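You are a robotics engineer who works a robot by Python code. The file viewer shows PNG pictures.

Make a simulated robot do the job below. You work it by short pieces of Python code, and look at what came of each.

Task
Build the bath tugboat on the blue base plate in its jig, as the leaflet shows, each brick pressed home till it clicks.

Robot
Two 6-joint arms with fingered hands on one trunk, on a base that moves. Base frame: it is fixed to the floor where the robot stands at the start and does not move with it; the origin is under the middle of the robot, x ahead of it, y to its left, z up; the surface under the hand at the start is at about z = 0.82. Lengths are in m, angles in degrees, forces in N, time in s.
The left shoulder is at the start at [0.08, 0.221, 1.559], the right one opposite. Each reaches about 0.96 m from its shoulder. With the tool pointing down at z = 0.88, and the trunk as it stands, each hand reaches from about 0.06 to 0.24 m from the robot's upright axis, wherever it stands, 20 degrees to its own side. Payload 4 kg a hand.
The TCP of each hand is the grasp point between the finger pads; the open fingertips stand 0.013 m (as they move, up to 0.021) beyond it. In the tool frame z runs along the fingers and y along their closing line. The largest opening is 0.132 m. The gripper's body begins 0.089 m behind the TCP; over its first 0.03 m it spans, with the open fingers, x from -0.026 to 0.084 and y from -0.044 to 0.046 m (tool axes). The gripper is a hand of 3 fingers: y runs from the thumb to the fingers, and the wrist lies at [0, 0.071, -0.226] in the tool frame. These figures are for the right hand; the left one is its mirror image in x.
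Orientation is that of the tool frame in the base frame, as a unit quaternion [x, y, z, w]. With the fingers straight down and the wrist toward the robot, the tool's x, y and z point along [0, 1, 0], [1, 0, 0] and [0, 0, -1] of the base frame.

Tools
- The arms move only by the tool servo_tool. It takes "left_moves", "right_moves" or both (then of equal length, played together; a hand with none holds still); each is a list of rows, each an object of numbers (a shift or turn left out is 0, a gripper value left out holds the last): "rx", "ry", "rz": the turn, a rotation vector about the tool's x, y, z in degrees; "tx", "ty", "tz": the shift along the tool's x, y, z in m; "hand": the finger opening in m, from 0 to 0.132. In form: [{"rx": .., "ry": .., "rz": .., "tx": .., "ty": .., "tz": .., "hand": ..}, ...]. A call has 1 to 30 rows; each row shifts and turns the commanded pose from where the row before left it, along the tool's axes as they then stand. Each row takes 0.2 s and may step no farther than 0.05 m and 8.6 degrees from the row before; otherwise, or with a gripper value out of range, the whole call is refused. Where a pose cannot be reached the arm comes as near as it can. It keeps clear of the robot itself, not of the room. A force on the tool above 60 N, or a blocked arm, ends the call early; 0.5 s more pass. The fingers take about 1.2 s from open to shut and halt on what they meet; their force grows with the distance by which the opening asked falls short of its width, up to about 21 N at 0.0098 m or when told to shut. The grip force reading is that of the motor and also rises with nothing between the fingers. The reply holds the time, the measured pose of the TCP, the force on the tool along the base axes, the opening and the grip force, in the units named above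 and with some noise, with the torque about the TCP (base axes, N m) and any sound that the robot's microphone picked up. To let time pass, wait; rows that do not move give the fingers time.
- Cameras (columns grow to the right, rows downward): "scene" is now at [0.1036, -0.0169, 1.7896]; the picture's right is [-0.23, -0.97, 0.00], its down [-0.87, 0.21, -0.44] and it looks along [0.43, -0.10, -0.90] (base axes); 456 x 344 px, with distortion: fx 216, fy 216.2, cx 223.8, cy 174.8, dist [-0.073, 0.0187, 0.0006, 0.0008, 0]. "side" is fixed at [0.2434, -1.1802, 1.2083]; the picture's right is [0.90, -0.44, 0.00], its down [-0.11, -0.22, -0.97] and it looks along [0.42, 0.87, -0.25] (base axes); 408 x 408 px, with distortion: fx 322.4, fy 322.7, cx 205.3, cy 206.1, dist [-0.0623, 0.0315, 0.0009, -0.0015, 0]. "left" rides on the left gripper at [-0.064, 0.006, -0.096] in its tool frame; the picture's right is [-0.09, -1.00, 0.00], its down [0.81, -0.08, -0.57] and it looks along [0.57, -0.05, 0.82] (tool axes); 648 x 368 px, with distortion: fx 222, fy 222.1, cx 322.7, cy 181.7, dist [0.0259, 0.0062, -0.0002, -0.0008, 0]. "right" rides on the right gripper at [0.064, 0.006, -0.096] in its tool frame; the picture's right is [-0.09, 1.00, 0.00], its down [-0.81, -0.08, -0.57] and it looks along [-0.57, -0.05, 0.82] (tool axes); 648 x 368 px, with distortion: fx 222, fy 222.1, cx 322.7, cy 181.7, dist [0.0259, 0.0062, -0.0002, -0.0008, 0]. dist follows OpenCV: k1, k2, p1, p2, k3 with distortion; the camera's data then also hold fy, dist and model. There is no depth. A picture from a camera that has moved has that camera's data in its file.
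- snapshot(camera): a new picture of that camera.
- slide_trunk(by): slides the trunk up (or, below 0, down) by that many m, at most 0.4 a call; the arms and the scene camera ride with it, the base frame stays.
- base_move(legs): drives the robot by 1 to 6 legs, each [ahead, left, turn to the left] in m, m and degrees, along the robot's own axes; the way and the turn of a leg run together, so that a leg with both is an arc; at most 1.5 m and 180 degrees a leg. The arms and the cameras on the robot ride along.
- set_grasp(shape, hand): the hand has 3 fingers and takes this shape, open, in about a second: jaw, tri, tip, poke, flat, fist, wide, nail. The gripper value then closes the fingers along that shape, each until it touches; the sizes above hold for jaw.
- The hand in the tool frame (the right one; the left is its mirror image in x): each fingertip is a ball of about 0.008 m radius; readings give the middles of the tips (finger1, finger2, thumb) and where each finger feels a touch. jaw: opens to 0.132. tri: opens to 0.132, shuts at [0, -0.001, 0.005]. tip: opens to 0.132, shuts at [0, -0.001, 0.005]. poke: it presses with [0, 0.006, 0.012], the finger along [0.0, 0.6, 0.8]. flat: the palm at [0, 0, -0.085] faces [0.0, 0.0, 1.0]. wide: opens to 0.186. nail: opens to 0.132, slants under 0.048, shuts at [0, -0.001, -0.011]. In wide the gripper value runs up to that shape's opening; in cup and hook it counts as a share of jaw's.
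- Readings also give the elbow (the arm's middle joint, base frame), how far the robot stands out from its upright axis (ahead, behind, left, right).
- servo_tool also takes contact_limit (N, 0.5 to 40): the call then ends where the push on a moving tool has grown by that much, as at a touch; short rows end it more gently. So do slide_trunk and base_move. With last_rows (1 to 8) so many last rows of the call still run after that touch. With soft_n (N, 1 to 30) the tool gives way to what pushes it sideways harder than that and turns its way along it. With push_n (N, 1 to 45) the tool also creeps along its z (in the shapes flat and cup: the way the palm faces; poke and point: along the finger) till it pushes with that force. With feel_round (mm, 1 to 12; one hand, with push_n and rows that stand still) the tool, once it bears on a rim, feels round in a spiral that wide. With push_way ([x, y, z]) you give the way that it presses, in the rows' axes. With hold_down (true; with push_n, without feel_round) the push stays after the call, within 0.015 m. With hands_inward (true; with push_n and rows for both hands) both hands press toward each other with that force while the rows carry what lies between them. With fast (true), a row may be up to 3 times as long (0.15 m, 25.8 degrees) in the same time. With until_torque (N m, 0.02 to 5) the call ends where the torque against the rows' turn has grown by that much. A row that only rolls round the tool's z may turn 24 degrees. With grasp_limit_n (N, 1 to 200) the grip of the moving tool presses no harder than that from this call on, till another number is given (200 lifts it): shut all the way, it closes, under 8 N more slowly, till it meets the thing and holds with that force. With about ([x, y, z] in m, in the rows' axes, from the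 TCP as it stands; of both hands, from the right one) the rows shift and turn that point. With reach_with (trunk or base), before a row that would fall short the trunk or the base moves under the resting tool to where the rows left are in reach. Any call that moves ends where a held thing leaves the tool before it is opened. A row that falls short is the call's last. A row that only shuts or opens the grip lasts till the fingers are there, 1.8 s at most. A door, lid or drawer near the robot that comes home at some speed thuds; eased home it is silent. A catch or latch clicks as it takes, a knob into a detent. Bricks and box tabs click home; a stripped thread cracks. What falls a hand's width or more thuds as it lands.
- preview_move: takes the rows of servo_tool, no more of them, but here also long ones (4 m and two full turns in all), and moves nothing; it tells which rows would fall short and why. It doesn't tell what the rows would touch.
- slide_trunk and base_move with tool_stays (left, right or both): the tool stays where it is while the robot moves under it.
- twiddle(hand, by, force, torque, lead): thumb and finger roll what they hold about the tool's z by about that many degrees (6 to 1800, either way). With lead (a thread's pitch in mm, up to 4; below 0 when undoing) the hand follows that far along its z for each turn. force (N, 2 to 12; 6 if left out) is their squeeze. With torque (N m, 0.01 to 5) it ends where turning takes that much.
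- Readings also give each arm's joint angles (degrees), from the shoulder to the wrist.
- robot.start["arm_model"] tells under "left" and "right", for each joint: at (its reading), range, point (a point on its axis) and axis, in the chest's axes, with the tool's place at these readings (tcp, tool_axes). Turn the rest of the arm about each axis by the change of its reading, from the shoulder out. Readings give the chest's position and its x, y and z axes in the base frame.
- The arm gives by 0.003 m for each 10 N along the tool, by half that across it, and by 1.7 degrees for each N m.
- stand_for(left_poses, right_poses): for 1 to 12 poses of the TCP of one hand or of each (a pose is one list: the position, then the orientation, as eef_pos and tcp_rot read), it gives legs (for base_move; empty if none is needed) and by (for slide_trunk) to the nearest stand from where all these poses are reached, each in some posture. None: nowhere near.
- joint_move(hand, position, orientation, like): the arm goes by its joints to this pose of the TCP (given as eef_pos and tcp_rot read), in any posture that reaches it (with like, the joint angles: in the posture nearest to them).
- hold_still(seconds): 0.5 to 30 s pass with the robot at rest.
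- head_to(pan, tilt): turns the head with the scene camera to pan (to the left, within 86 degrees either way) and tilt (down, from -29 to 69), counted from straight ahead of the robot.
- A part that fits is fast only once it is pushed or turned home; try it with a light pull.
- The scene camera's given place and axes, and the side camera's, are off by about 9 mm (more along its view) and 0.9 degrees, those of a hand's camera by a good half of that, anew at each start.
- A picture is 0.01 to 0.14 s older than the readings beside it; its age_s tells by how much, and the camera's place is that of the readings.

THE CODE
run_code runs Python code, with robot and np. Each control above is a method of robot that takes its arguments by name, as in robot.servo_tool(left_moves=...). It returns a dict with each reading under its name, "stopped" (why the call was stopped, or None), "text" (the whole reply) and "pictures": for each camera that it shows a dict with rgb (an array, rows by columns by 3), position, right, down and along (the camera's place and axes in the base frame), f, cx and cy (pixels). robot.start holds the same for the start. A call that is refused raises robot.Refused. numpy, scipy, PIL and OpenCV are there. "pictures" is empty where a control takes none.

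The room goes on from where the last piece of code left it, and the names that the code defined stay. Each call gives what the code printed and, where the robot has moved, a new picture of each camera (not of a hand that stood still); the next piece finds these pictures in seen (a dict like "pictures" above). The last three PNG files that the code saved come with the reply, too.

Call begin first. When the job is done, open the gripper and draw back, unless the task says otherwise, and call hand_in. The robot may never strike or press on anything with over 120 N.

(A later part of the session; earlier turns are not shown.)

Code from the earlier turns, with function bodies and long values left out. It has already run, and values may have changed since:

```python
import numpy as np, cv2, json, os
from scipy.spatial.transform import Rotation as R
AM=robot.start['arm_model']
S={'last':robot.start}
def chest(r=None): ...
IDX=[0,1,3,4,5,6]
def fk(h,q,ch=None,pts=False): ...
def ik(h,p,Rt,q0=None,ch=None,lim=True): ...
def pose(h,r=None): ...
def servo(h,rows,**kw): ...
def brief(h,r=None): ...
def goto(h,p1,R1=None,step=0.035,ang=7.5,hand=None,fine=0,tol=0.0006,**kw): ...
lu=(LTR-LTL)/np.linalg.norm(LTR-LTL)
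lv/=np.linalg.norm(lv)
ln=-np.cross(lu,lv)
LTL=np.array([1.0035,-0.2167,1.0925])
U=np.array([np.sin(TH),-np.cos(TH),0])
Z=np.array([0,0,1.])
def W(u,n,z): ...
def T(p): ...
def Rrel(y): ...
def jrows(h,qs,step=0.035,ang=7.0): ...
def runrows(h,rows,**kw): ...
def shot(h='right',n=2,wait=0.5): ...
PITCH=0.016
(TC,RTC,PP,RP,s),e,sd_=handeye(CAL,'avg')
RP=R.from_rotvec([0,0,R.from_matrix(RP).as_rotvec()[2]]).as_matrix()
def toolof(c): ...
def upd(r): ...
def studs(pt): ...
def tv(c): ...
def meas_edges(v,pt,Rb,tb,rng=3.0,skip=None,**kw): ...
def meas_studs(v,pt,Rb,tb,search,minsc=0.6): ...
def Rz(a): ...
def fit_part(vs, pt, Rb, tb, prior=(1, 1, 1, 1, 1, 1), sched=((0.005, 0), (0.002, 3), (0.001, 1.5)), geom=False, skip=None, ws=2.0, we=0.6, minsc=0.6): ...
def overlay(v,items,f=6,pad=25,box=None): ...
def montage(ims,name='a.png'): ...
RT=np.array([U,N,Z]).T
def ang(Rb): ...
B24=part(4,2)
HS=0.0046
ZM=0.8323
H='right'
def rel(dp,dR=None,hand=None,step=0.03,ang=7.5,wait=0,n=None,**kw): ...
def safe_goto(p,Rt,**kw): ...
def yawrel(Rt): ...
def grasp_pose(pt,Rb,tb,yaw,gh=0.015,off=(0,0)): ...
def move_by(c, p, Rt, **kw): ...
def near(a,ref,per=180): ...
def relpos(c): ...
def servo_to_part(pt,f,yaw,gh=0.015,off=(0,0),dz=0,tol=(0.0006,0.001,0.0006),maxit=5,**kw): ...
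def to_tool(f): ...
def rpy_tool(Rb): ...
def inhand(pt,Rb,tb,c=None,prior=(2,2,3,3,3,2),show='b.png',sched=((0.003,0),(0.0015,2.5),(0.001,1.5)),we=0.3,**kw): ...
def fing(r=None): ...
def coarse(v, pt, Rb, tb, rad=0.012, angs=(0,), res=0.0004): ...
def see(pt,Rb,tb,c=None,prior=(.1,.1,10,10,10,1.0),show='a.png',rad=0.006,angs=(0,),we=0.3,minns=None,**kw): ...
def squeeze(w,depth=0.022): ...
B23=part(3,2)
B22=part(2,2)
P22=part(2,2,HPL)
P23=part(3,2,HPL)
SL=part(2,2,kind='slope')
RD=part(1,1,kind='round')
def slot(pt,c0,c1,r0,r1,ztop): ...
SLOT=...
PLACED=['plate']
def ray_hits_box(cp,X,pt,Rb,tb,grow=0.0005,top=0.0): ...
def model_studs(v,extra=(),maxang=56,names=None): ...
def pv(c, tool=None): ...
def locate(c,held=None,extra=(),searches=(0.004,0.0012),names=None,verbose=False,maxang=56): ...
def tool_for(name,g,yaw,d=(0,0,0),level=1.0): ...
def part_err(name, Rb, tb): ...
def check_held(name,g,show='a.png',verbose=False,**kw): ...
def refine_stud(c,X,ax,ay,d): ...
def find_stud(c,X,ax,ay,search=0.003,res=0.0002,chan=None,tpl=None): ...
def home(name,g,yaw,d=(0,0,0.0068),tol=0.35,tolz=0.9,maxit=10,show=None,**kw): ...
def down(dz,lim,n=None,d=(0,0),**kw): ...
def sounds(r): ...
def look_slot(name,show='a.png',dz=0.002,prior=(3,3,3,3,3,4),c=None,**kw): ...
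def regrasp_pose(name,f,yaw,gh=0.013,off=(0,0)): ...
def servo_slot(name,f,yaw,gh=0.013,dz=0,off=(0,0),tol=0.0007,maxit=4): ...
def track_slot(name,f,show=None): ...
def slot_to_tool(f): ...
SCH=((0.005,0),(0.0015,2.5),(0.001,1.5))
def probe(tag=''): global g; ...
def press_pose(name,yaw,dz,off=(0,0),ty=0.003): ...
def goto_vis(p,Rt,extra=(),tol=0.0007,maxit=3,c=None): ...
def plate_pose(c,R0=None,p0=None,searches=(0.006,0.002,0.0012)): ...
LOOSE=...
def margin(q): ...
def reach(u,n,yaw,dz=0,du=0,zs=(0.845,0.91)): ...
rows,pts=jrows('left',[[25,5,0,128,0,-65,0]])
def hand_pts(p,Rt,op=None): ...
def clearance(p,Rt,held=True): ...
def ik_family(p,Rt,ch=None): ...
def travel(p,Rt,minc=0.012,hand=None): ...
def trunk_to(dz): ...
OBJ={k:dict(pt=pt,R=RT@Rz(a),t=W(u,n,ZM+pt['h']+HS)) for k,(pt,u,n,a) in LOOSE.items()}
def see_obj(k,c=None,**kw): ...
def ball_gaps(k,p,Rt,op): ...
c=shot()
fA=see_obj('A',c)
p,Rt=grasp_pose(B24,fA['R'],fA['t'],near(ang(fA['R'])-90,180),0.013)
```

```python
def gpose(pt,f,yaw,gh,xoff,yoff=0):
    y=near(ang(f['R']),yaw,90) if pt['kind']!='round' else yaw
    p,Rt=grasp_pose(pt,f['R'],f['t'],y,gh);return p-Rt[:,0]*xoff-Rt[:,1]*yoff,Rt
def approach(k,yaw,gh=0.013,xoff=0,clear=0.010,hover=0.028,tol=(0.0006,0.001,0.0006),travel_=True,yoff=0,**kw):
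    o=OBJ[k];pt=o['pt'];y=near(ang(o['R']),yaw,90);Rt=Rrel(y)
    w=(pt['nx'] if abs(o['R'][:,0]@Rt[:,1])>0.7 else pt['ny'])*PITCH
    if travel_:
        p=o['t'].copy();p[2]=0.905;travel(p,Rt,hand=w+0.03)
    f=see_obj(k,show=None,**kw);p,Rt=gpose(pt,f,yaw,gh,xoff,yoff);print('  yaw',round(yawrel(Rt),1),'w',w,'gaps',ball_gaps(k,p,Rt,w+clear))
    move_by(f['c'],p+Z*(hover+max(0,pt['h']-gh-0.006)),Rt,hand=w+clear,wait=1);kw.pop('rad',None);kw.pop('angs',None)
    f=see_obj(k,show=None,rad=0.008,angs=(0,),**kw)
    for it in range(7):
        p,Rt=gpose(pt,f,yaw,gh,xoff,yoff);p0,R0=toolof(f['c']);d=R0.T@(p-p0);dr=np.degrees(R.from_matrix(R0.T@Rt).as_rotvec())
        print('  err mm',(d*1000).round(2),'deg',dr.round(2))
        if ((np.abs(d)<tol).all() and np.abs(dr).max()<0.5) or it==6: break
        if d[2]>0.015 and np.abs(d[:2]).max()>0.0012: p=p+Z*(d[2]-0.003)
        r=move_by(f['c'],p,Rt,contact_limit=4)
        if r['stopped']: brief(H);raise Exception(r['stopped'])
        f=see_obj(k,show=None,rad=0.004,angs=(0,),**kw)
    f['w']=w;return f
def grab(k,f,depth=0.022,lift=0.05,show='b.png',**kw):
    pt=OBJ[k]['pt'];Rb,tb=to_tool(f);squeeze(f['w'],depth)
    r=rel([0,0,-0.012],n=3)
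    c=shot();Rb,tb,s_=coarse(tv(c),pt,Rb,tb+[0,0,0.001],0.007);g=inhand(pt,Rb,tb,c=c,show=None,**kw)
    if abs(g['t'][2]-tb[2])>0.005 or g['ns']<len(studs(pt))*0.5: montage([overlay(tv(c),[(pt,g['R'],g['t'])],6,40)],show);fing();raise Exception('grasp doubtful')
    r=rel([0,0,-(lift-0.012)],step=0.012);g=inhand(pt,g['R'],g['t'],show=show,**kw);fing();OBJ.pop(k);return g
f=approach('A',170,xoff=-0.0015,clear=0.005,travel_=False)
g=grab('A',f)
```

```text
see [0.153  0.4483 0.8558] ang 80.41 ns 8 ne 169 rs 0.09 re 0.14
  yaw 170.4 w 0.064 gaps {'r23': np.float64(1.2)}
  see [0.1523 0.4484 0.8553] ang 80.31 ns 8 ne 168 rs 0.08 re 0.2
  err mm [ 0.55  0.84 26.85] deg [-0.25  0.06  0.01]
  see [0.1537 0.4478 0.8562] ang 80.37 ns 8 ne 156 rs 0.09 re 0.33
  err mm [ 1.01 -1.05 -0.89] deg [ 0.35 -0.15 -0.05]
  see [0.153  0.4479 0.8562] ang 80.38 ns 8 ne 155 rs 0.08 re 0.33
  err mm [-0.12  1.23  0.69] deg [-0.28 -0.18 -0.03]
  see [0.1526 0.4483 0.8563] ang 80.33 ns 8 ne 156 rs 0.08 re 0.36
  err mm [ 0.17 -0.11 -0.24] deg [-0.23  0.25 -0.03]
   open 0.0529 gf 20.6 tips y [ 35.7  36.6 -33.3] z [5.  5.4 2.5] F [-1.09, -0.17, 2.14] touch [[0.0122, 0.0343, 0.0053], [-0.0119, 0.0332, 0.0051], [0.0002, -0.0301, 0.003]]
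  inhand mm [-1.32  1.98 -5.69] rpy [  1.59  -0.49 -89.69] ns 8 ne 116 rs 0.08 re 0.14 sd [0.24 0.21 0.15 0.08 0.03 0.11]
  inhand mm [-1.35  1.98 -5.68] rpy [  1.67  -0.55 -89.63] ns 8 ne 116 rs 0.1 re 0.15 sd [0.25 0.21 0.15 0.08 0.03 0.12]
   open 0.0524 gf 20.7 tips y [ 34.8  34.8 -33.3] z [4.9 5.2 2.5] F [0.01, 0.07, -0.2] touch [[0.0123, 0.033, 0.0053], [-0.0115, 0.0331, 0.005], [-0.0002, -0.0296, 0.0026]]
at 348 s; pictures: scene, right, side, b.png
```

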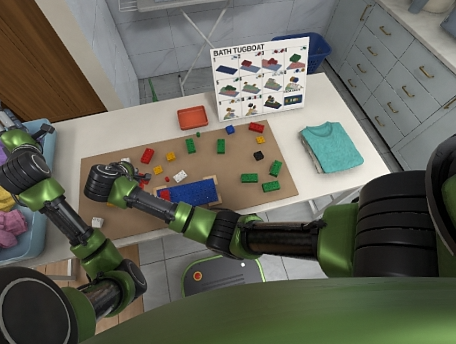

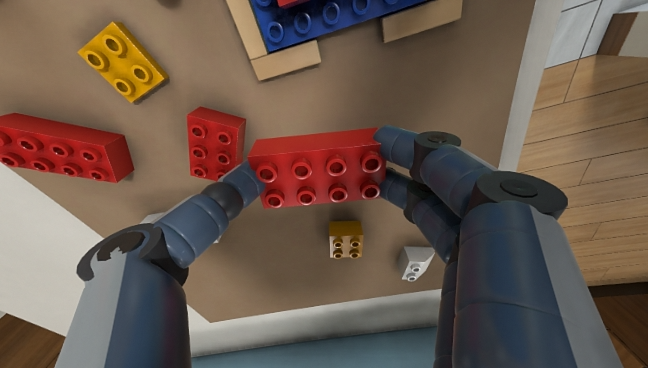

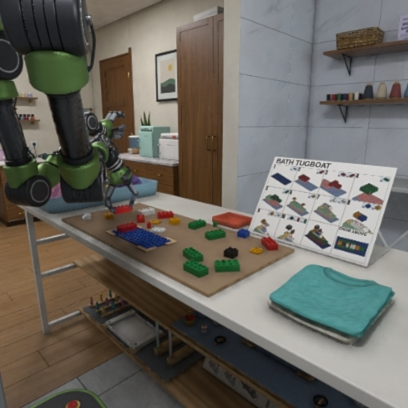

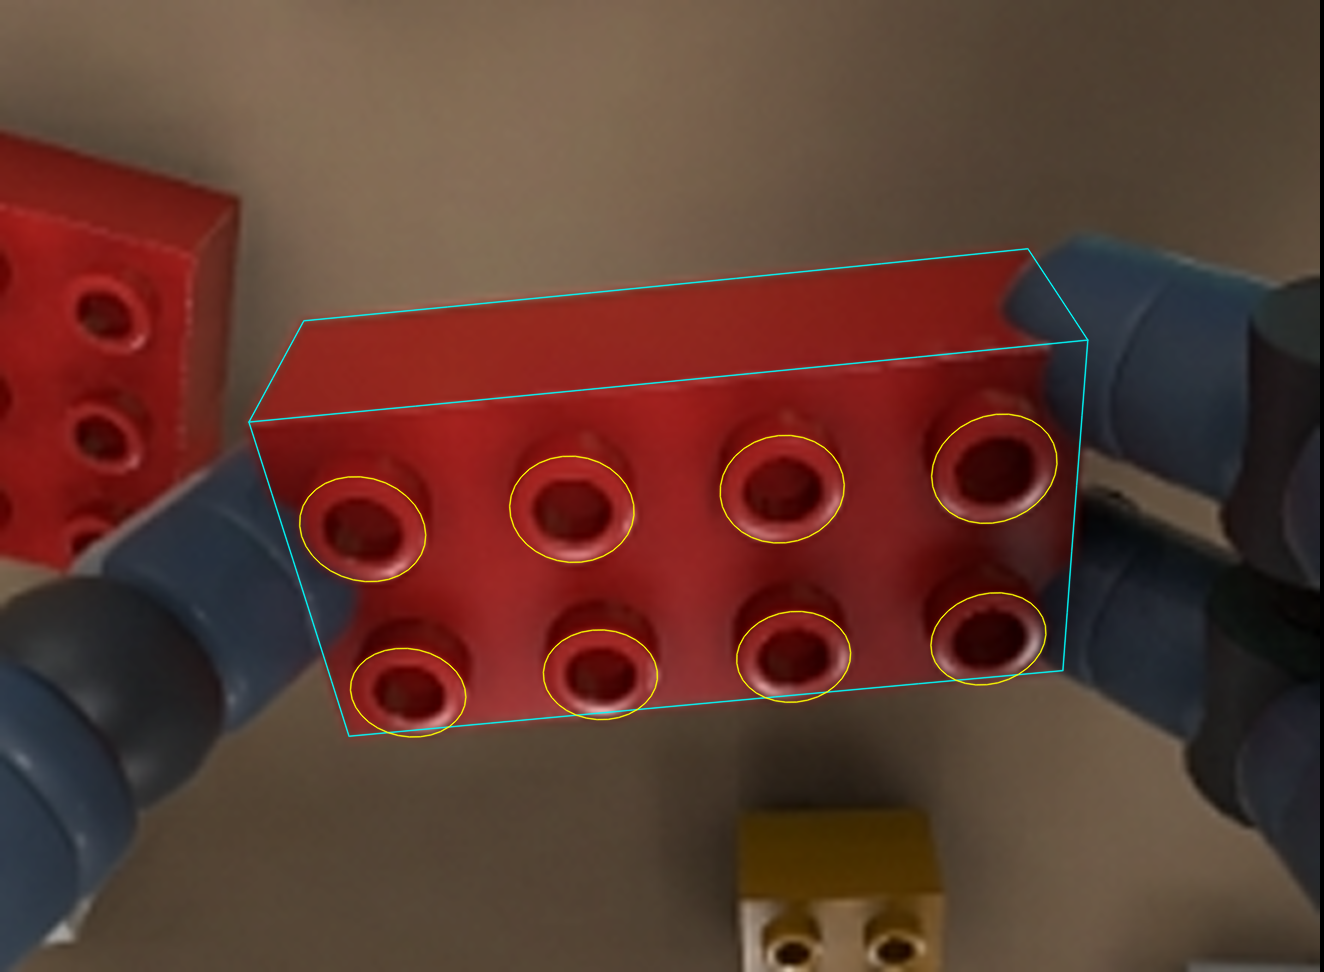

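```python
def bring(name,g,yaw,side=(0,0),hover=0.04,zl=0.0072,**kw):
    p,Rt=tool_for(name,g,yaw,(side[0],side[1],hover));travel(p,Rt,minc=0.004)
    g=check_held(name,g,show=None,**kw)
    g=home(name,g,yaw,d=(side[0],side[1],0.028),tol=1.0,tolz=2,maxit=3,**kw)
    r=move_by(g['c'],*tool_for(name,g,yaw,(side[0],side[1],zl)),contact_limit=3)
    if r['stopped']: brief(H)
    return check_held(name,g,**kw)
g=bring('R2',g,180,side=(0.003,0))
g=home('R2',g,180,d=(0.0003,0,0.0068),show='a.png');fing()
```

```text
travel rows 7 clear 0.011 q [-50.2, 9.6, 0.0, 105.4, -28.6, -88.9, -136.2] err 0.0006
  inhand mm [-1.29  1.99 -5.73] rpy [  1.63  -0.37 -89.64] ns 8 ne 111 rs 0.07 re 0.16 sd [0.24 0.21 0.15 0.07 0.03 0.11]
   R2 off slot mm [ 2.03 -0.3  40.03] deg [-0.41 -0.25 -0.01] n 18 F [-0.2, -0.44, -0.26]
  inhand mm [-1.31  1.97 -5.73] rpy [  1.7   -0.28 -89.59] ns 8 ne 116 rs 0.07 re 0.18 sd [0.24 0.2  0.15 0.07 0.03 0.11]
   R2 off slot mm [ 2.88  0.25 27.69] deg [ 0.1  -0.11 -0.05] n 18 F [0.23, 0.08, 0.0]
  inhand mm [-1.3   1.97 -5.74] rpy [  1.68  -0.26 -89.58] ns 8 ne 116 rs 0.08 re 0.11 sd [0.24 0.21 0.15 0.07 0.03 0.11]
   R2 off slot mm [ 2.1  -0.78  5.44] deg [ 0.16  0.25 -0.06] n 17 F [-0.18, 0.28, -0.24]
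  inhand mm [-1.31  1.98 -5.72] rpy [  1.6   -0.22 -89.61] ns 8 ne 116 rs 0.07 re 0.12 sd [0.24 0.21 0.15 0.07 0.03 0.11]
   R2 off slot mm [0.29 0.33 7.76] deg [ 0.07  0.16 -0.05] n 22 F [0.14, -0.13, -0.07]
  inhand mm [-1.3   1.97 -5.75] rpy [  1.62  -0.26 -89.59] ns 8 ne 116 rs 0.08 re 0.11 sd [0.24 0.21 0.15 0.07 0.03 0.11]
   R2 off slot mm [0.1  0.04 7.02] deg [ 0.08  0.19 -0.04] n 22 F [0.06, 0.04, -0.17]
   open 0.0524 gf 20.7 tips y [ 34.8  34.8 -33.3] z [4.9 5.2 2.5] F [0.06, 0.04, -0.17] touch [[0.0117, 0.033, 0.0049], [-0.0118, 0.033, 0.0046], [-0.0003, -0.0294, 0.002]]
at 357 s; pictures: scene, right, side, a.png
```

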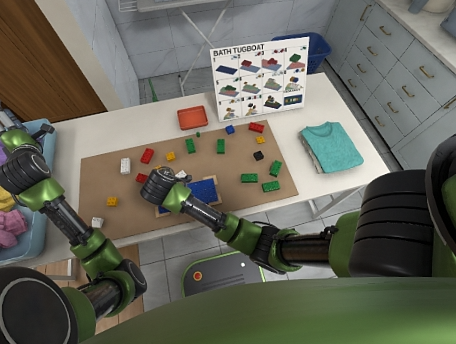

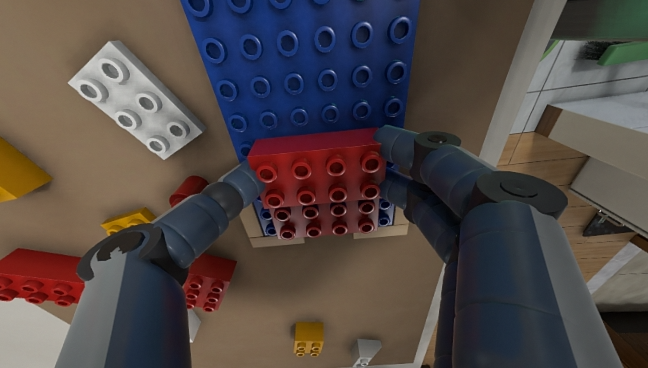

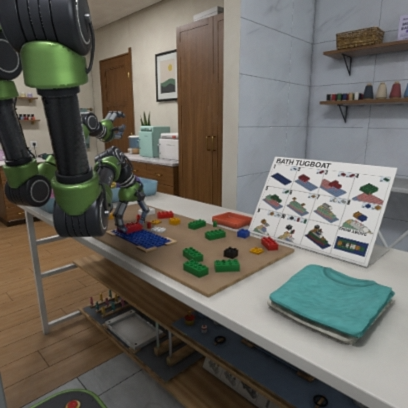

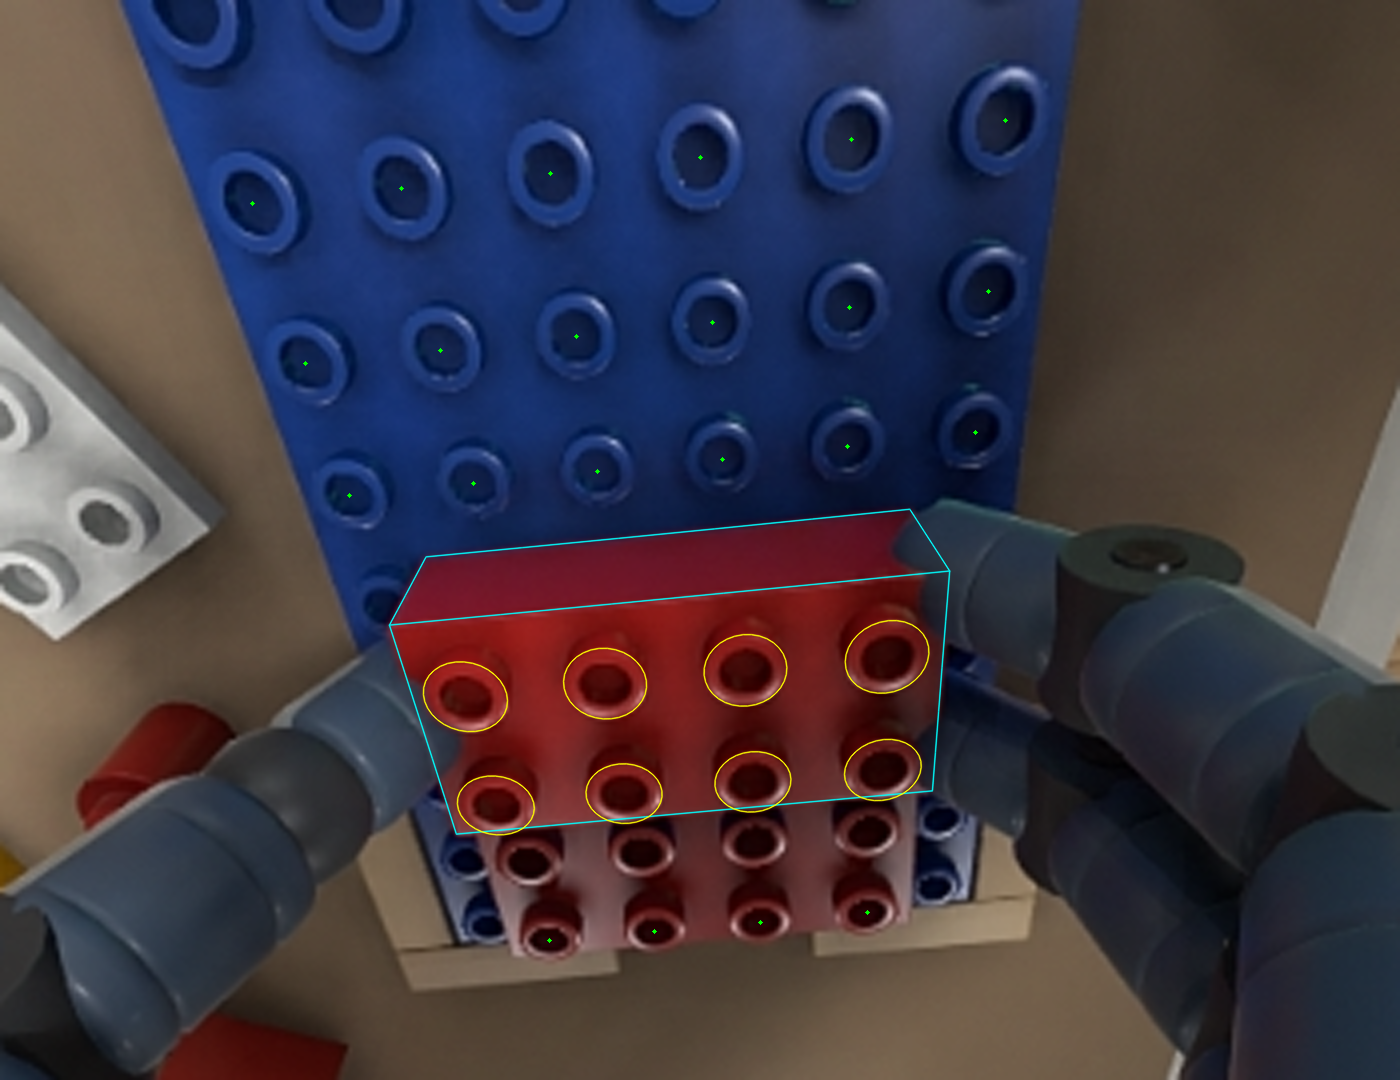

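```python
def seat(name,g,w,**kw):
    down(g['err'][0][2]/1000-0.0022,3)
    g=check_held(name,g,show=None,sched=SCH,**kw);fing()
    d,rv=g['err']
    if d[2]>4.0 or np.abs(d[:2]).max()>0.8: print('NOT IN LEAD-IN');return g,None
    servo(H,[{'hand':w+0.014},{},{}])
    f=look_slot(name,dz=0.003,show=None,**kw)
    rel([0,0,-0.026],step=0.009)
    return g,f
def press(name,yaw,op=0.016,off=(0,0),Fs=(8,14,20,26),z0=0.0035,ty=0,extra_push=None):
    s=SLOT[name];servo(H,[{'hand':op},{}])
    goto_vis(*press_pose(name,yaw,z0+0.005,off,ty),extra=[(s['pt'],s['R'],s['t']+[0,0,z0])]);ok=False
    for F in Fs:
        r=servo(H,[{}]*7,push_n=F);print('  push',F,sounds(r),'z',round((r['right_eef_pos'][2]-PP[2]-s['t'][2]-0.0108)*1000,1));fing()
        if 'click' in str(r.get('heard','')): ok=True;break
    if ok and extra_push:
        r=servo(H,[{}]*4,push_n=extra_push);print('  push',extra_push,sounds(r),'z',round((r['right_eef_pos'][2]-PP[2]-s['t'][2]-0.0108)*1000,1));fing()
    servo(H,[{'tz':-0.003},{'tz':-0.003},{'tz':-0.002},{}]);fing()
    servo(H,[{'tz':-0.002},{'tz':-0.002},{'tz':-0.003},{'tz':-0.008},{'tz':-0.008}]);servo(H,[{'hand':0.09},{}])
    if ok and name not in PLACED: PLACED.append(name)
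    return ok
g,f=seat('R2',g,0.064)
if f is not None and f['err'][0][2]<4.0:
    print(press('R2',180));f=look_slot('R2',dz=0);look_slot('R1',dz=0,c=f['c'],show=None)
```

```text
down 0.004818363657638786 F [-1.4, -2.2, 5.0] z 0.8602 free
  inhand mm [-1.34  2.45 -4.42] rpy [  1.32  -2.35 -89.64] ns 8 ne 118 rs 0.06 re 0.11 sd [0.25 0.21 0.15 0.08 0.03 0.11]
   R2 off slot mm [-0.26  0.04  3.04] deg [-0.29  2.33 -0.  ] n 26 F [-1.76, -1.31, 6.05]
   open 0.053 gf 21.0 tips y [ 35.7  36.1 -33.3] z [5.2 5.1 2.5] F [-1.76, -1.31, 6.05] touch [[0.0122, 0.0338, 0.0048], [-0.0121, 0.0347, 0.0055], [0.0001, -0.03, 0.0027]]
   R2 lies mm [-0.19  0.01  3.19] deg [-0.38  2.3   0.08] ns 8 ne 160 rs 0.11 nloc 22
  at [ 0.16 -0.47 -0.14] True
  push 8 {} z 2.2
   open 0.0169 gf 0.0 tips y [ 15.8  16.  -15.9] z [4.7 4.8 3.6] F [-0.79, -0.49, 4.77] touch [[0.0087, 0.0202, 0.0098], [-0.0085, 0.0206, 0.0105], [0.0005, -0.0206, 0.0108]]
  push 14 {} z 0.6
   open 0.0169 gf 0.1 tips y [ 14.6  16.  -15.2] z [4.9 4.8 3.2] F [-1.36, -1.22, 11.96] touch [[0.0122, 0.0181, 0.0107], [-0.008, 0.02, 0.0095], [0.0003, -0.0204, 0.0104]]
   SOUND 370.4 heard click
  push 20 {'heard': 'click'} z -1.6
   open 0.0146 gf 0.0 tips y [ 14.6  14.6 -15.4] z [4.9 5.4 4.5] F [-1.6, -2.02, 17.91] touch [[0.0146, 0.0144, 0.0132], [-0.0141, 0.0135, 0.0125], [0.0021, -0.0181, 0.0134]]
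   open 0.0138 gf 0.1 tips y [ 16.4  15.5 -15.4] z [5.5 5.2 4.5] F [-1.2, -0.9, 6.0] touch [[0.0104, 0.0216, 0.0111], [-0.0093, 0.0207, 0.0106], [-0.0005, -0.0198, 0.0125]]
True
   R2 lies mm [-0.11 -0.    0.13] deg [-0.12  0.43  0.1 ] ns 8 ne 170 rs 0.07 nloc 26
   R1 lies mm [ 0.37 -0.04  0.49] deg [-0.05 -0.36  0.21] ns 8 ne 133 rs 0.06 nloc 26
at 375 s; pictures: scene, right, side, a.png
```

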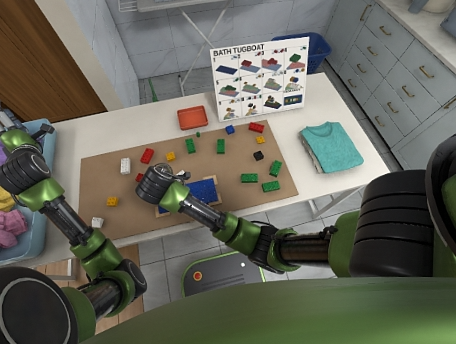

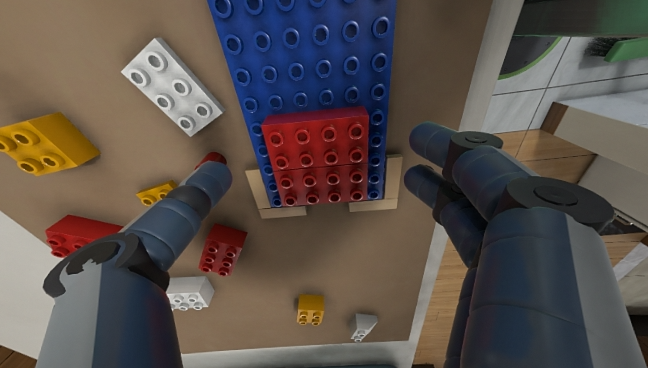

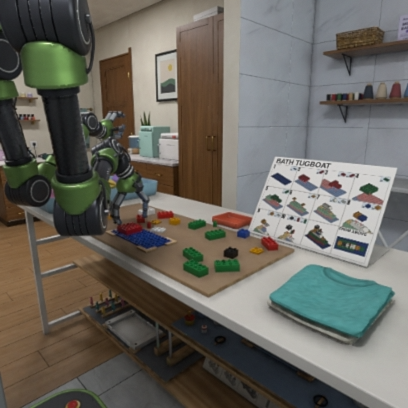

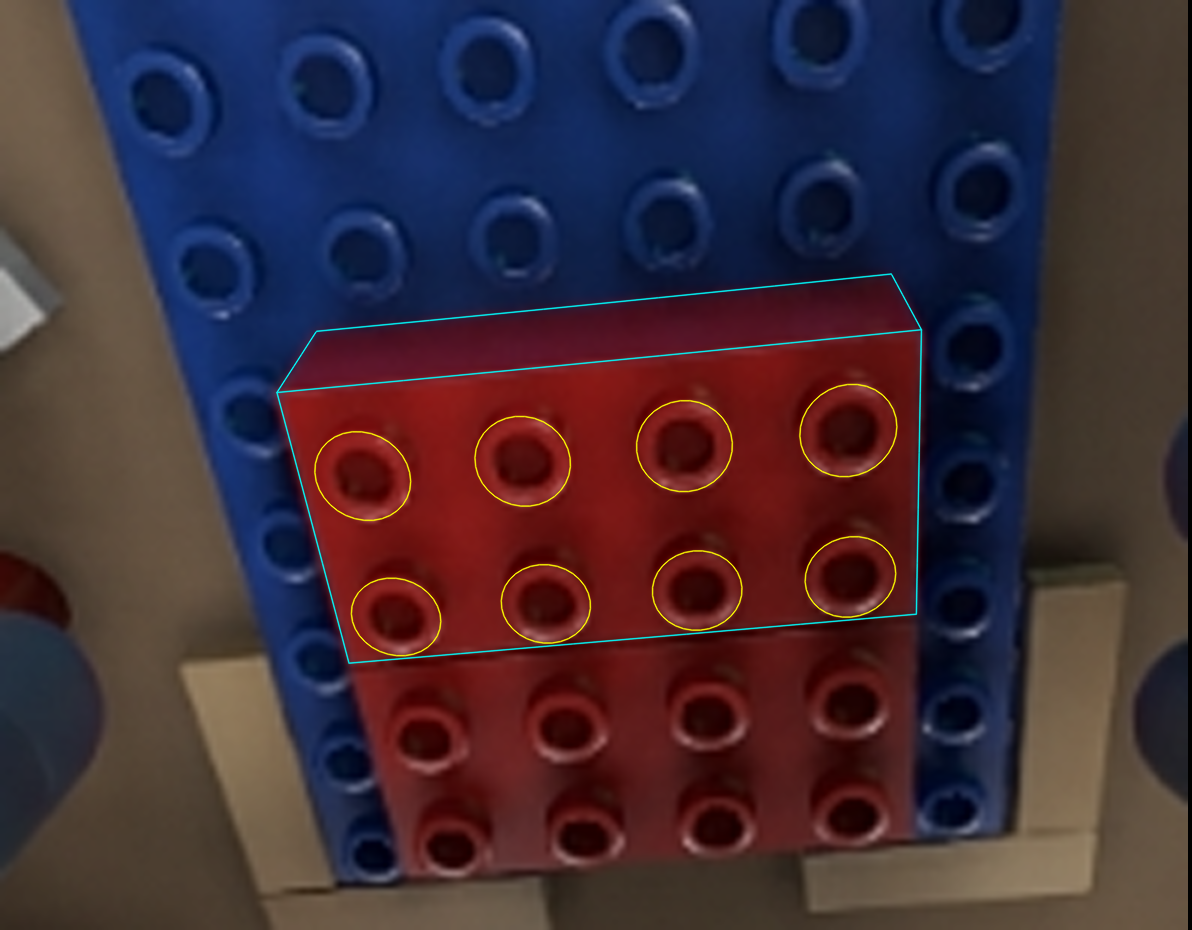

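```python
safe_goto(*press_pose('R1',180,0.025,ty=0))
press('R1',180,Fs=(10,22),z0=0.0)
f=look_slot('R1',dz=0);look_slot('R2',dz=0,c=f['c'],show=None)
safe_goto(W(0.30,0.43,0.93),Rrel(180))
c=shot();plate_pose(c)
r=upd(robot.base_move(legs=[[0,0.08,0]],tool_stays='right'));print(r['robot x, y, heading'],r['stopped'],T(pose(H)[0]))
c=shot();plate_pose(c);locate(c,verbose=True)
```

```text
at [0.19 0.84 0.19] True
  push 10 {} z -1.8
   open 0.0156 gf 0.1 tips y [ 14.3  14.8 -16. ] z [4.6 5.1 3.5] F [0.03, -0.68, 7.71] touch [[0.009, 0.0162, 0.0104], [-0.008, 0.0174, 0.0106], [-0.0052, -0.0215, 0.0116]]
  push 22 {} z -1.2
   open 0.016 gf 0.1 tips y [ 14.8  14.8 -16. ] z [5.2 5.1 3.5] F [-0.44, -2.15, 20.33] touch [[0.0091, 0.0185, 0.0114], [-0.0074, 0.0189, 0.0107], [-0.0037, -0.0211, 0.0111]]
   open 0.0154 gf 0.0 tips y [ 16.3  15.9 -16.7] z [5.7 5.6 4.1] F [0.7, -1.2, 8.3] touch [[0.0091, 0.0189, 0.0118], [-0.0075, 0.0196, 0.0119], [-0.0011, -0.0209, 0.0125]]
   R1 lies mm [-0.38  0.02  0.15] deg [ 0.03  0.85 -0.02] ns 8 ne 125 rs 0.09 nloc 14
   R2 lies mm [-0.06  0.02  0.01] deg [ 0.05  0.12 -0.04] ns 8 ne 148 rs 0.05 nloc 14
  plate n 28 rms 0.1 shift mm [ 0.26  0.48 -0.19] rot [-0.02 -0.29 -0.03]
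[0.094, -0.2828, 18.4] None [0.3009 0.4293 0.9298]
  plate n 30 rms 0.09 shift mm [ 0.68  0.06 -0.16] rot [ 0.29 -0.39 -0.  ]
  locate n 46 of 70 med 0.13 shift mm [-0.71 -0.19  0.07] rot [ 0.03 -0.    0.06]
at 395 s; pictures: scene, right, left, side, a.png
```

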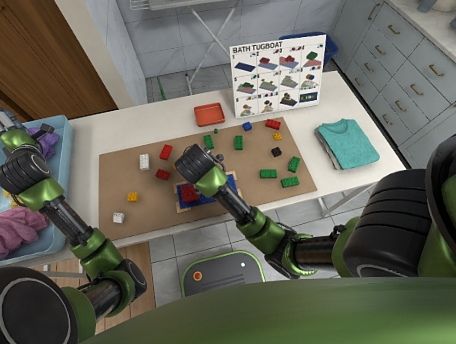

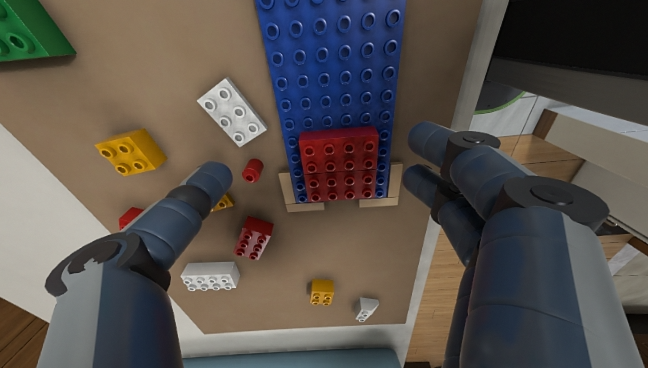

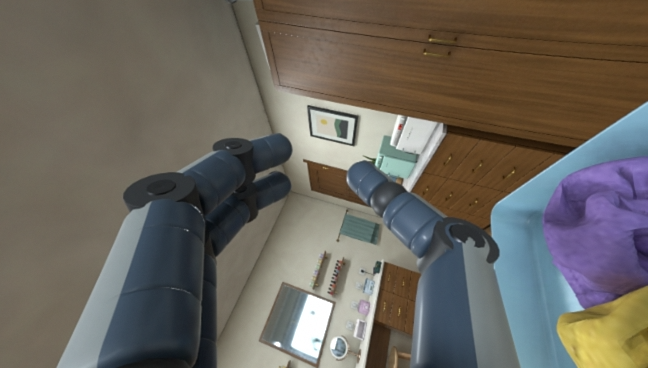

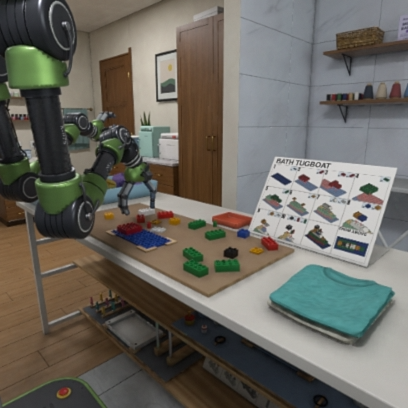

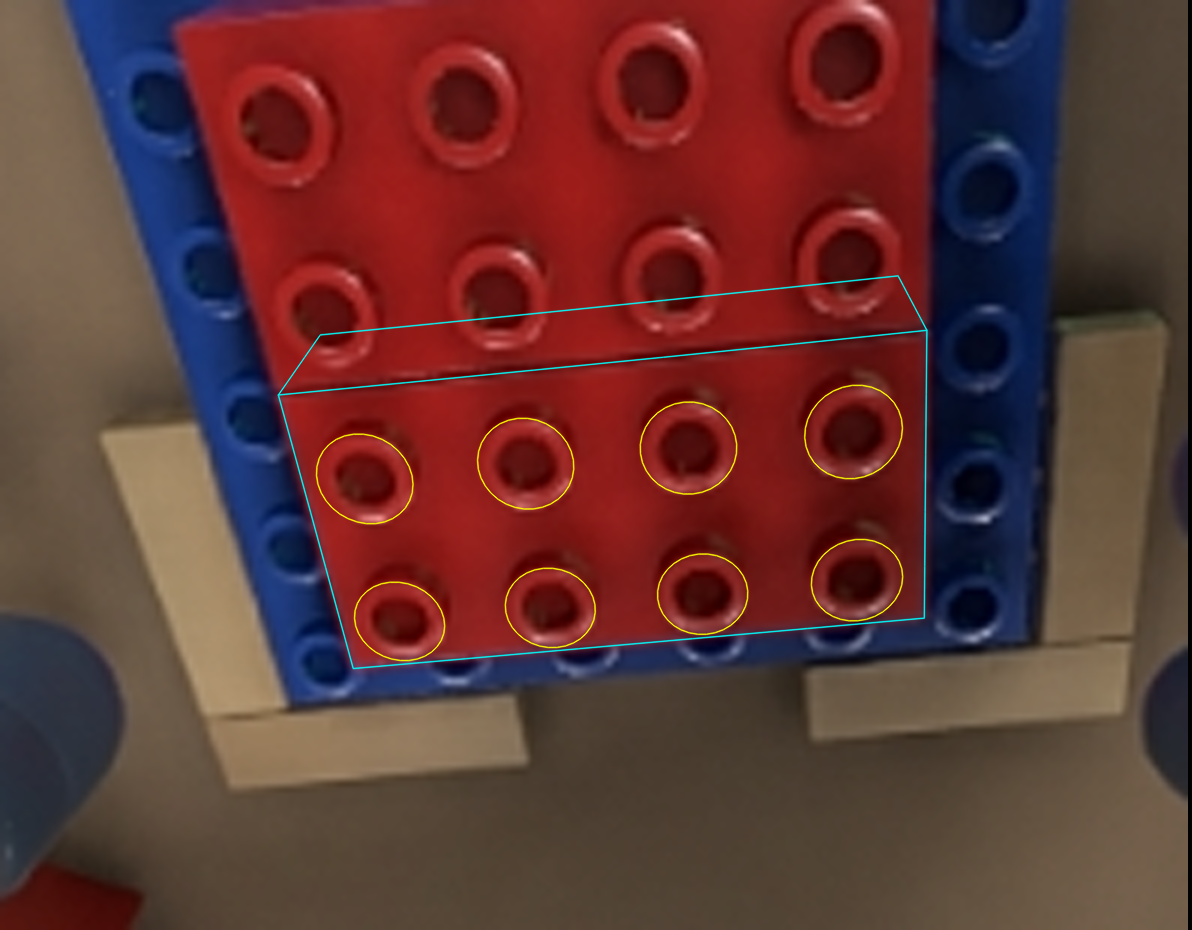

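```python
VERB=False
_print=print
def quiet(fn):
    def w(*a,**k):
        import io,contextlib
        buf=io.StringIO()
        try:
            with contextlib.redirect_stdout(buf): out=fn(*a,**k)
        except Exception:
            _print(buf.getvalue()[-2500:]);raise
        L=[l for l in buf.getvalue().splitlines()]
        keep=[l for l in L[:-3] if 'SOUND' in l or 'STOP' in l or 'gaps' in l or 'NOT' in l or 'travel' in l]+L[-3:]
        _print('\n'.join(l[:230] for l in keep));return out
    return w
f=quiet(approach)('B',150,xoff=-0.0012)
g=quiet(grab)('B',f,show=None)
g=quiet(bring)('R3',g,180,side=(0.003,0))
g=quiet(home)('R3',g,180,d=(0.0002,0,0.0068),show='a.png')
```

```text
travel rows 9 clear 0.026 q [-37.5, 39.8, 0.0, 59.2, -36.9, -82.9, -113.4] err 0.0018
  yaw 150.9 w 0.064 gaps {}
  err mm [ 0.84  0.48 25.24] deg [-0.3   0.19 -0.03]
  see [0.1859 0.6238 0.8556] ang 61.06 ns 8 ne 155 rs 0.09 re 0.34
  err mm [ 0.49  0.41 -0.6 ] deg [ 0.14  0.04 -0.02]
  inhand mm [-0.78  2.81 -5.7 ] rpy [  1.35  -0.75 -89.77] ns 8 ne 116 rs 0.07 re 0.15 sd [0.24 0.2  0.14 0.07 0.03 0.11]
  inhand mm [-0.78  2.81 -5.7 ] rpy [  1.42  -0.83 -89.74] ns 8 ne 117 rs 0.08 re 0.16 sd [0.24 0.2  0.14 0.07 0.03 0.11]
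   open 0.0523 gf 20.5 tips y [ 35.7  35.7 -31.7] z [5.1 5.3 3.1] F [0.55, 0.22, -0.27] touch [[0.0119, 0.0341, 0.005], [-0.0118, 0.0338, 0.0049], [0.0001, -0.0294, 0.003]]
  travel rows 9 clear 0.011 q [-38.7, -2.0, 0.0, 118.8, -23.7, -85.6, -146.3] err 0.0011
   R3 off slot mm [ 3.86  0.33 27.88] deg [ 0.21  0.25 -0.04] n 26 F [-0.35, 0.55, -0.58]
  inhand mm [-0.78  2.79 -5.7 ] rpy [  1.61  -0.63 -89.6 ] ns 8 ne 117 rs 0.09 re 0.09 sd [0.24 0.2  0.15 0.08 0.03 0.12]
   R3 off slot mm [ 1.83 -0.3   7.16] deg [-0.3   0.3   0.45] n 30 F [-0.04, -0.28, 0.1]
   R3 off slot mm [ 1.28 -0.28  6.47] deg [-0.05 -0.4  -0.01] n 30 F [-0.17, 0.13, -0.23]
  inhand mm [-0.8   2.79 -5.65] rpy [  1.66  -0.6  -89.57] ns 8 ne 117 rs 0.08 re 0.09 sd [0.24 0.21 0.15 0.07 0.03 0.11]
   R3 off slot mm [ 0.12 -0.18  6.97] deg [ 0.12  0.05 -0.11] n 30 F [0.02, -0.05, -0.07]
at 419 s; pictures: scene, right, side, a.png
```

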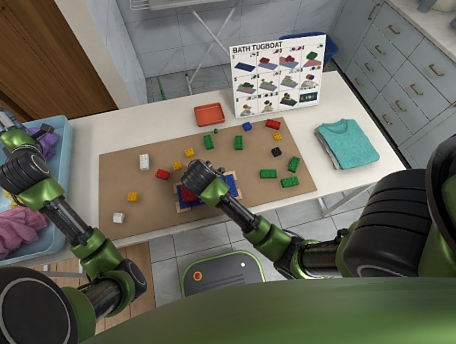

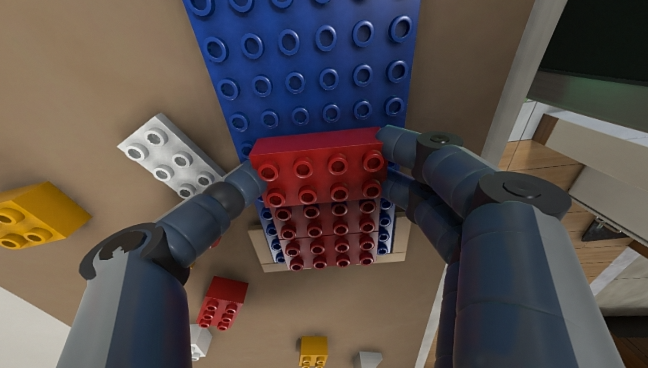

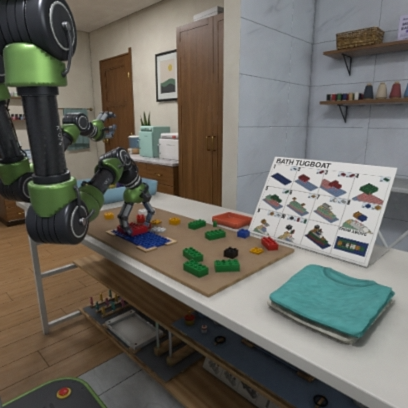

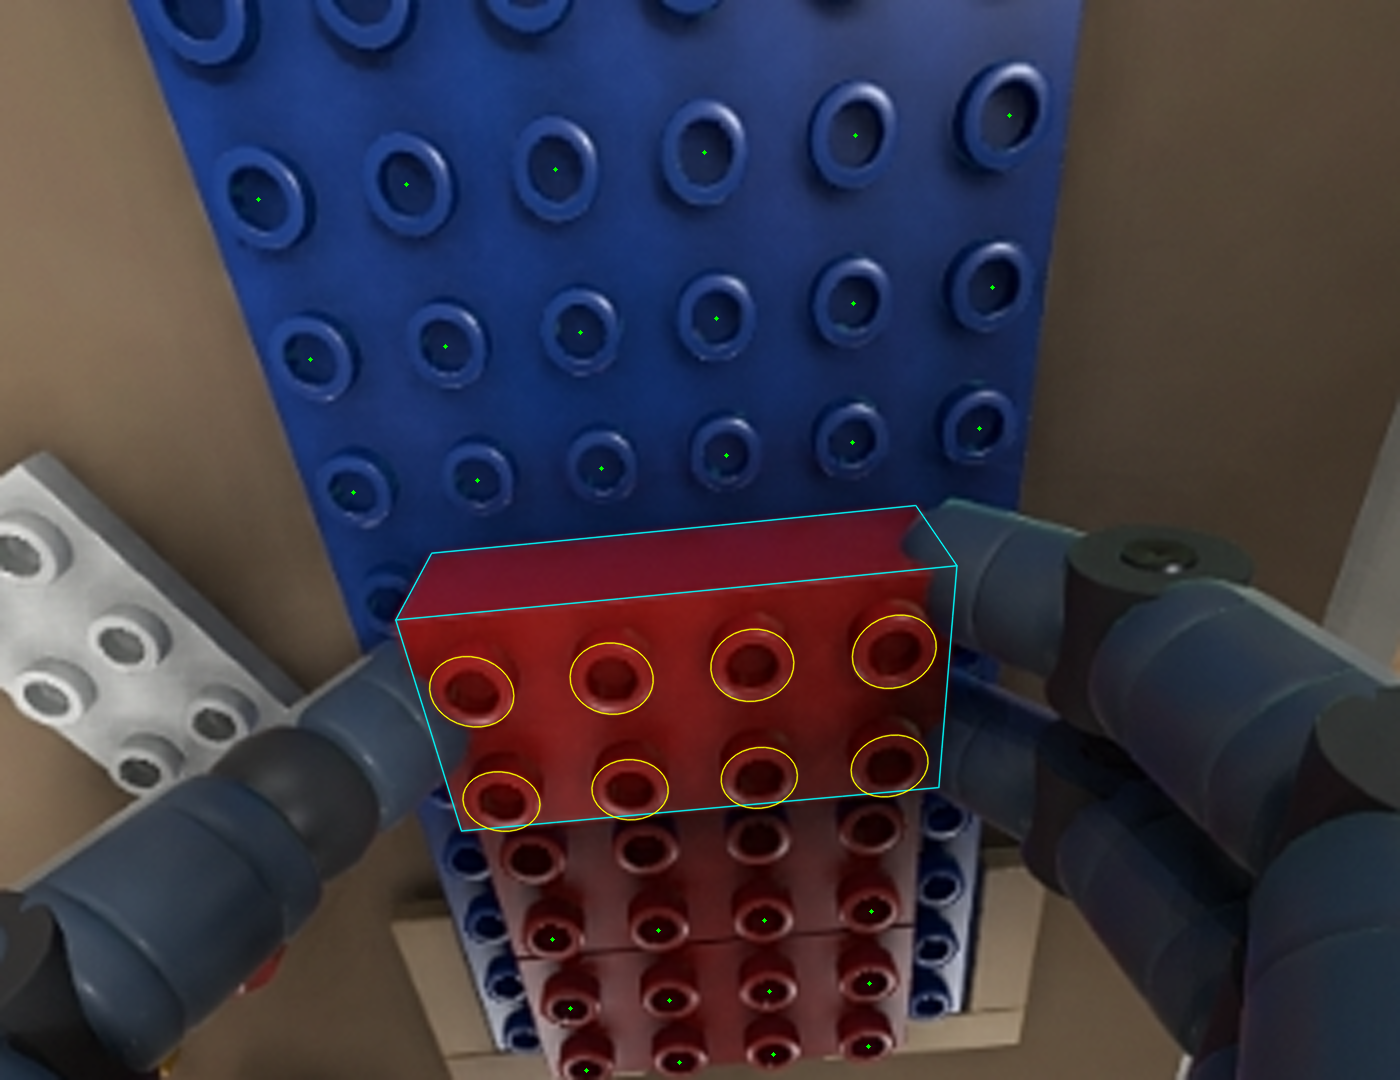

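```python
def finish(name,g,w,yaw,show='a.png',**pk):
    g,f=seat(name,g,w)
    if f is None or f['err'][0][2]>4.0 or np.abs(f['err'][0][:2]).max()>0.8: print('NOT READY TO PRESS');return g,f
    ok=press(name,yaw,**pk);f=look_slot(name,dz=0,show=show);print(name,'clicked' if ok else 'NO CLICK');return g,f
_fing=fing
def fing(r=None,full=False):
    r=r or S['last'];t=np.array(r['right_fingertips'])*1000
    print('   open',r['right_opening'],'gf',r['right_grip_force'],'y',t[:,1].round(1),'z',t[:,2].round(1),'F',r.get('right_mean force',r['right_force']),('touch '+str(r.get('right_touch')) if full else 'touch') if r.get('right_touch') else '')
g,f=finish('R3',g,0.064,180)
```

```text
down 0.00477320363810798 F [0.1, -1.8, 0.0] z 0.8613 stop
  inhand mm [-0.05  2.85 -3.11] rpy [  1.49  -4.03 -89.48] ns 8 ne 120 rs 0.06 re 0.11 sd [0.26 0.21 0.14 0.07 0.03 0.11]
   R3 off slot mm [-0.26  0.14  3.18] deg [-0.1   3.48 -0.  ] n 30 F [-1.24, -2.37, 4.39]
   open 0.0531 gf 20.5 y [ 36.7  37.1 -31.7] z [5.1 4.8 3.1] F [-1.24, -2.37, 4.39] 
   R3 lies mm [-0.15 -0.03  3.26] deg [-1.02  4.39  0.1 ] ns 8 ne 166 rs 0.13 nloc 30
  at [ 0.37 -0.68  0.26] True
  push 8 {} z 3.0
   open 0.0174 gf 0.1 y [ 16.3  15.  -16.3] z [5.2 4.9 3.6] F [-0.82, -0.26, 4.94] 
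  push 14 {} z -0.5
   open 0.0173 gf 0.1 y [ 15.4  15.5 -14.9] z [5.6 5.1 3.4] F [-1.79, -1.03, 11.37] touch
   SOUND 433.7 heard click
  push 20 {'heard': 'click'} z -2.5
   open 0.0134 gf 0.1 y [ 13.7  14.4 -16. ] z [5.  5.5 3. ] F [-1.93, -2.55, 18.49] touch
   open 0.0156 gf 0.1 y [ 16.   16.5 -16.9] z [5.7 6.4 3.9] F [-0.7, 0.4, 4.0] touch
   R3 lies mm [-0.08 -0.03  0.2 ] deg [-0.12  0.25  0.11] ns 8 ne 170 rs 0.08 nloc 34
R3 clicked
at 438 s; pictures: scene, right, side, a.png
```

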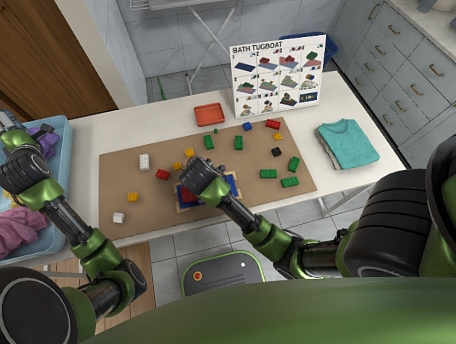

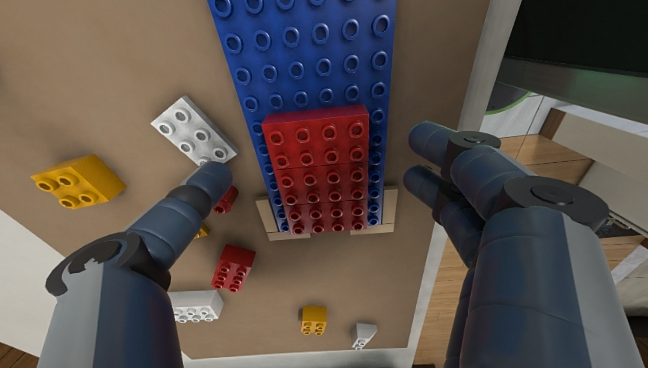

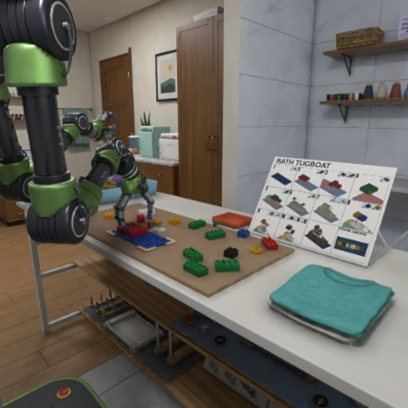

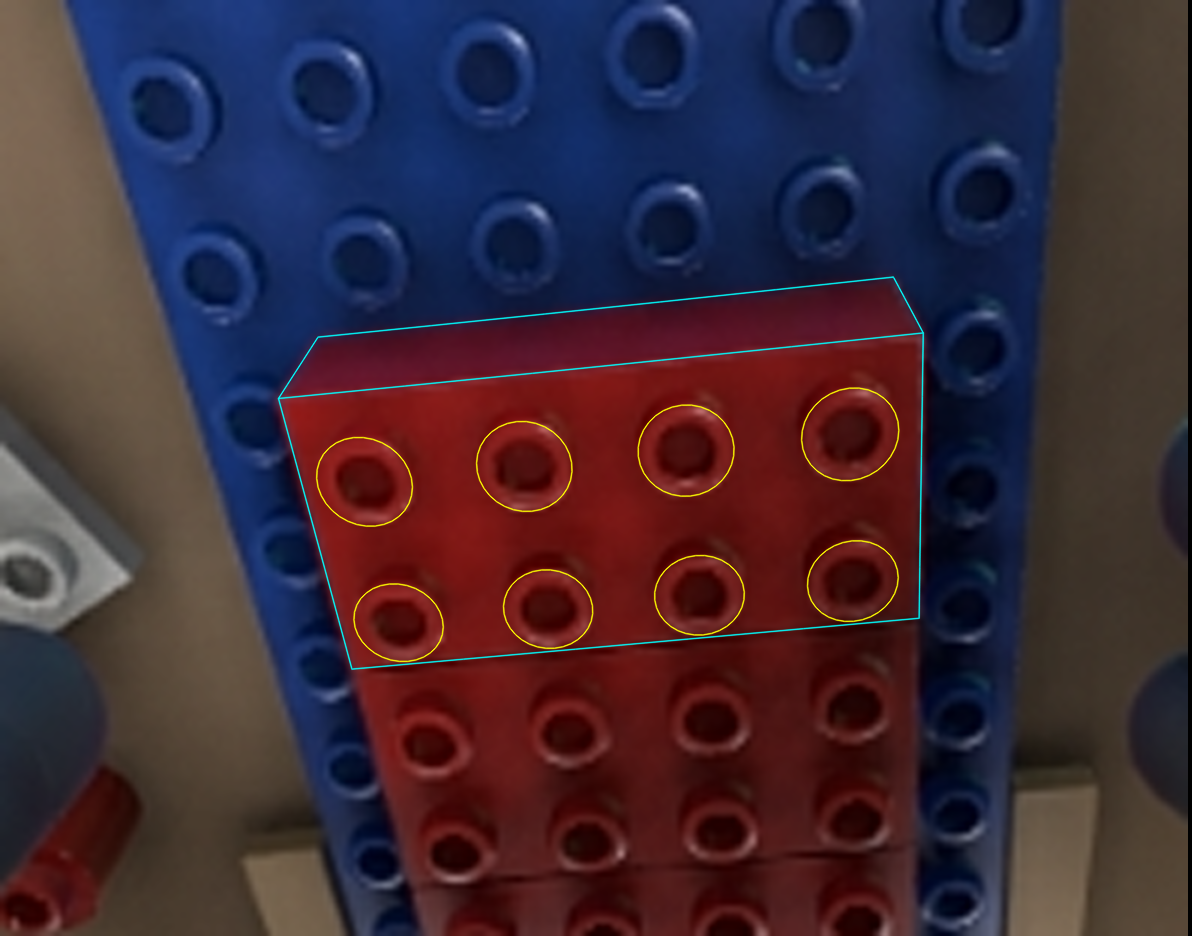

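```python
safe_goto(W(0.33,0.45,0.95),Rrel(180))
o=OBJ['D'];p=o['t'].copy();p[2]=0.915;print(clearance(p,Rrel(-125)),ik_family(p,Rrel(-125)))
travel(W(0.66,0.62,0.93),Rrel(-125),hand=0.09)
c=shot();f=see_obj('D',c);see_obj('p2',c,show=None)
p,Rt=gpose(B24,f,-125,0.013,0);X=hand_pts(p,Rt,0.078);print(((X-LTL)@ln).round(3),ball_gaps('D',p,Rt,0.074))
```

```text
0.03600000000000003 (array([ 21.4033,  35.3143,   0.    ,  68.3661,  38.7682, -92.2038, 109.0376]), np.float64(2.054126516687453e-13))
  travel rows 46 clear 0.044 q [21.4, 27.2, 0.0, 85.3, 39.0, -98.8, 114.6] err 0.0009
  see [0.6726 0.6569 0.8557] ang -33.78 ns 8 ne 148 rs 0.06 re 0.23
  see [0.6706 0.5931 0.8426] ang 1.98 ns 4 ne 82 rs 0.11 re 0.22
[0.079 0.108 0.04  0.038 0.086 0.079 0.045 0.06  0.041 0.134 0.053 0.24  0.174 0.26  0.109] {'p2': np.float64(13.6)}
at 451 s; pictures: scene, right, side, a.png
```

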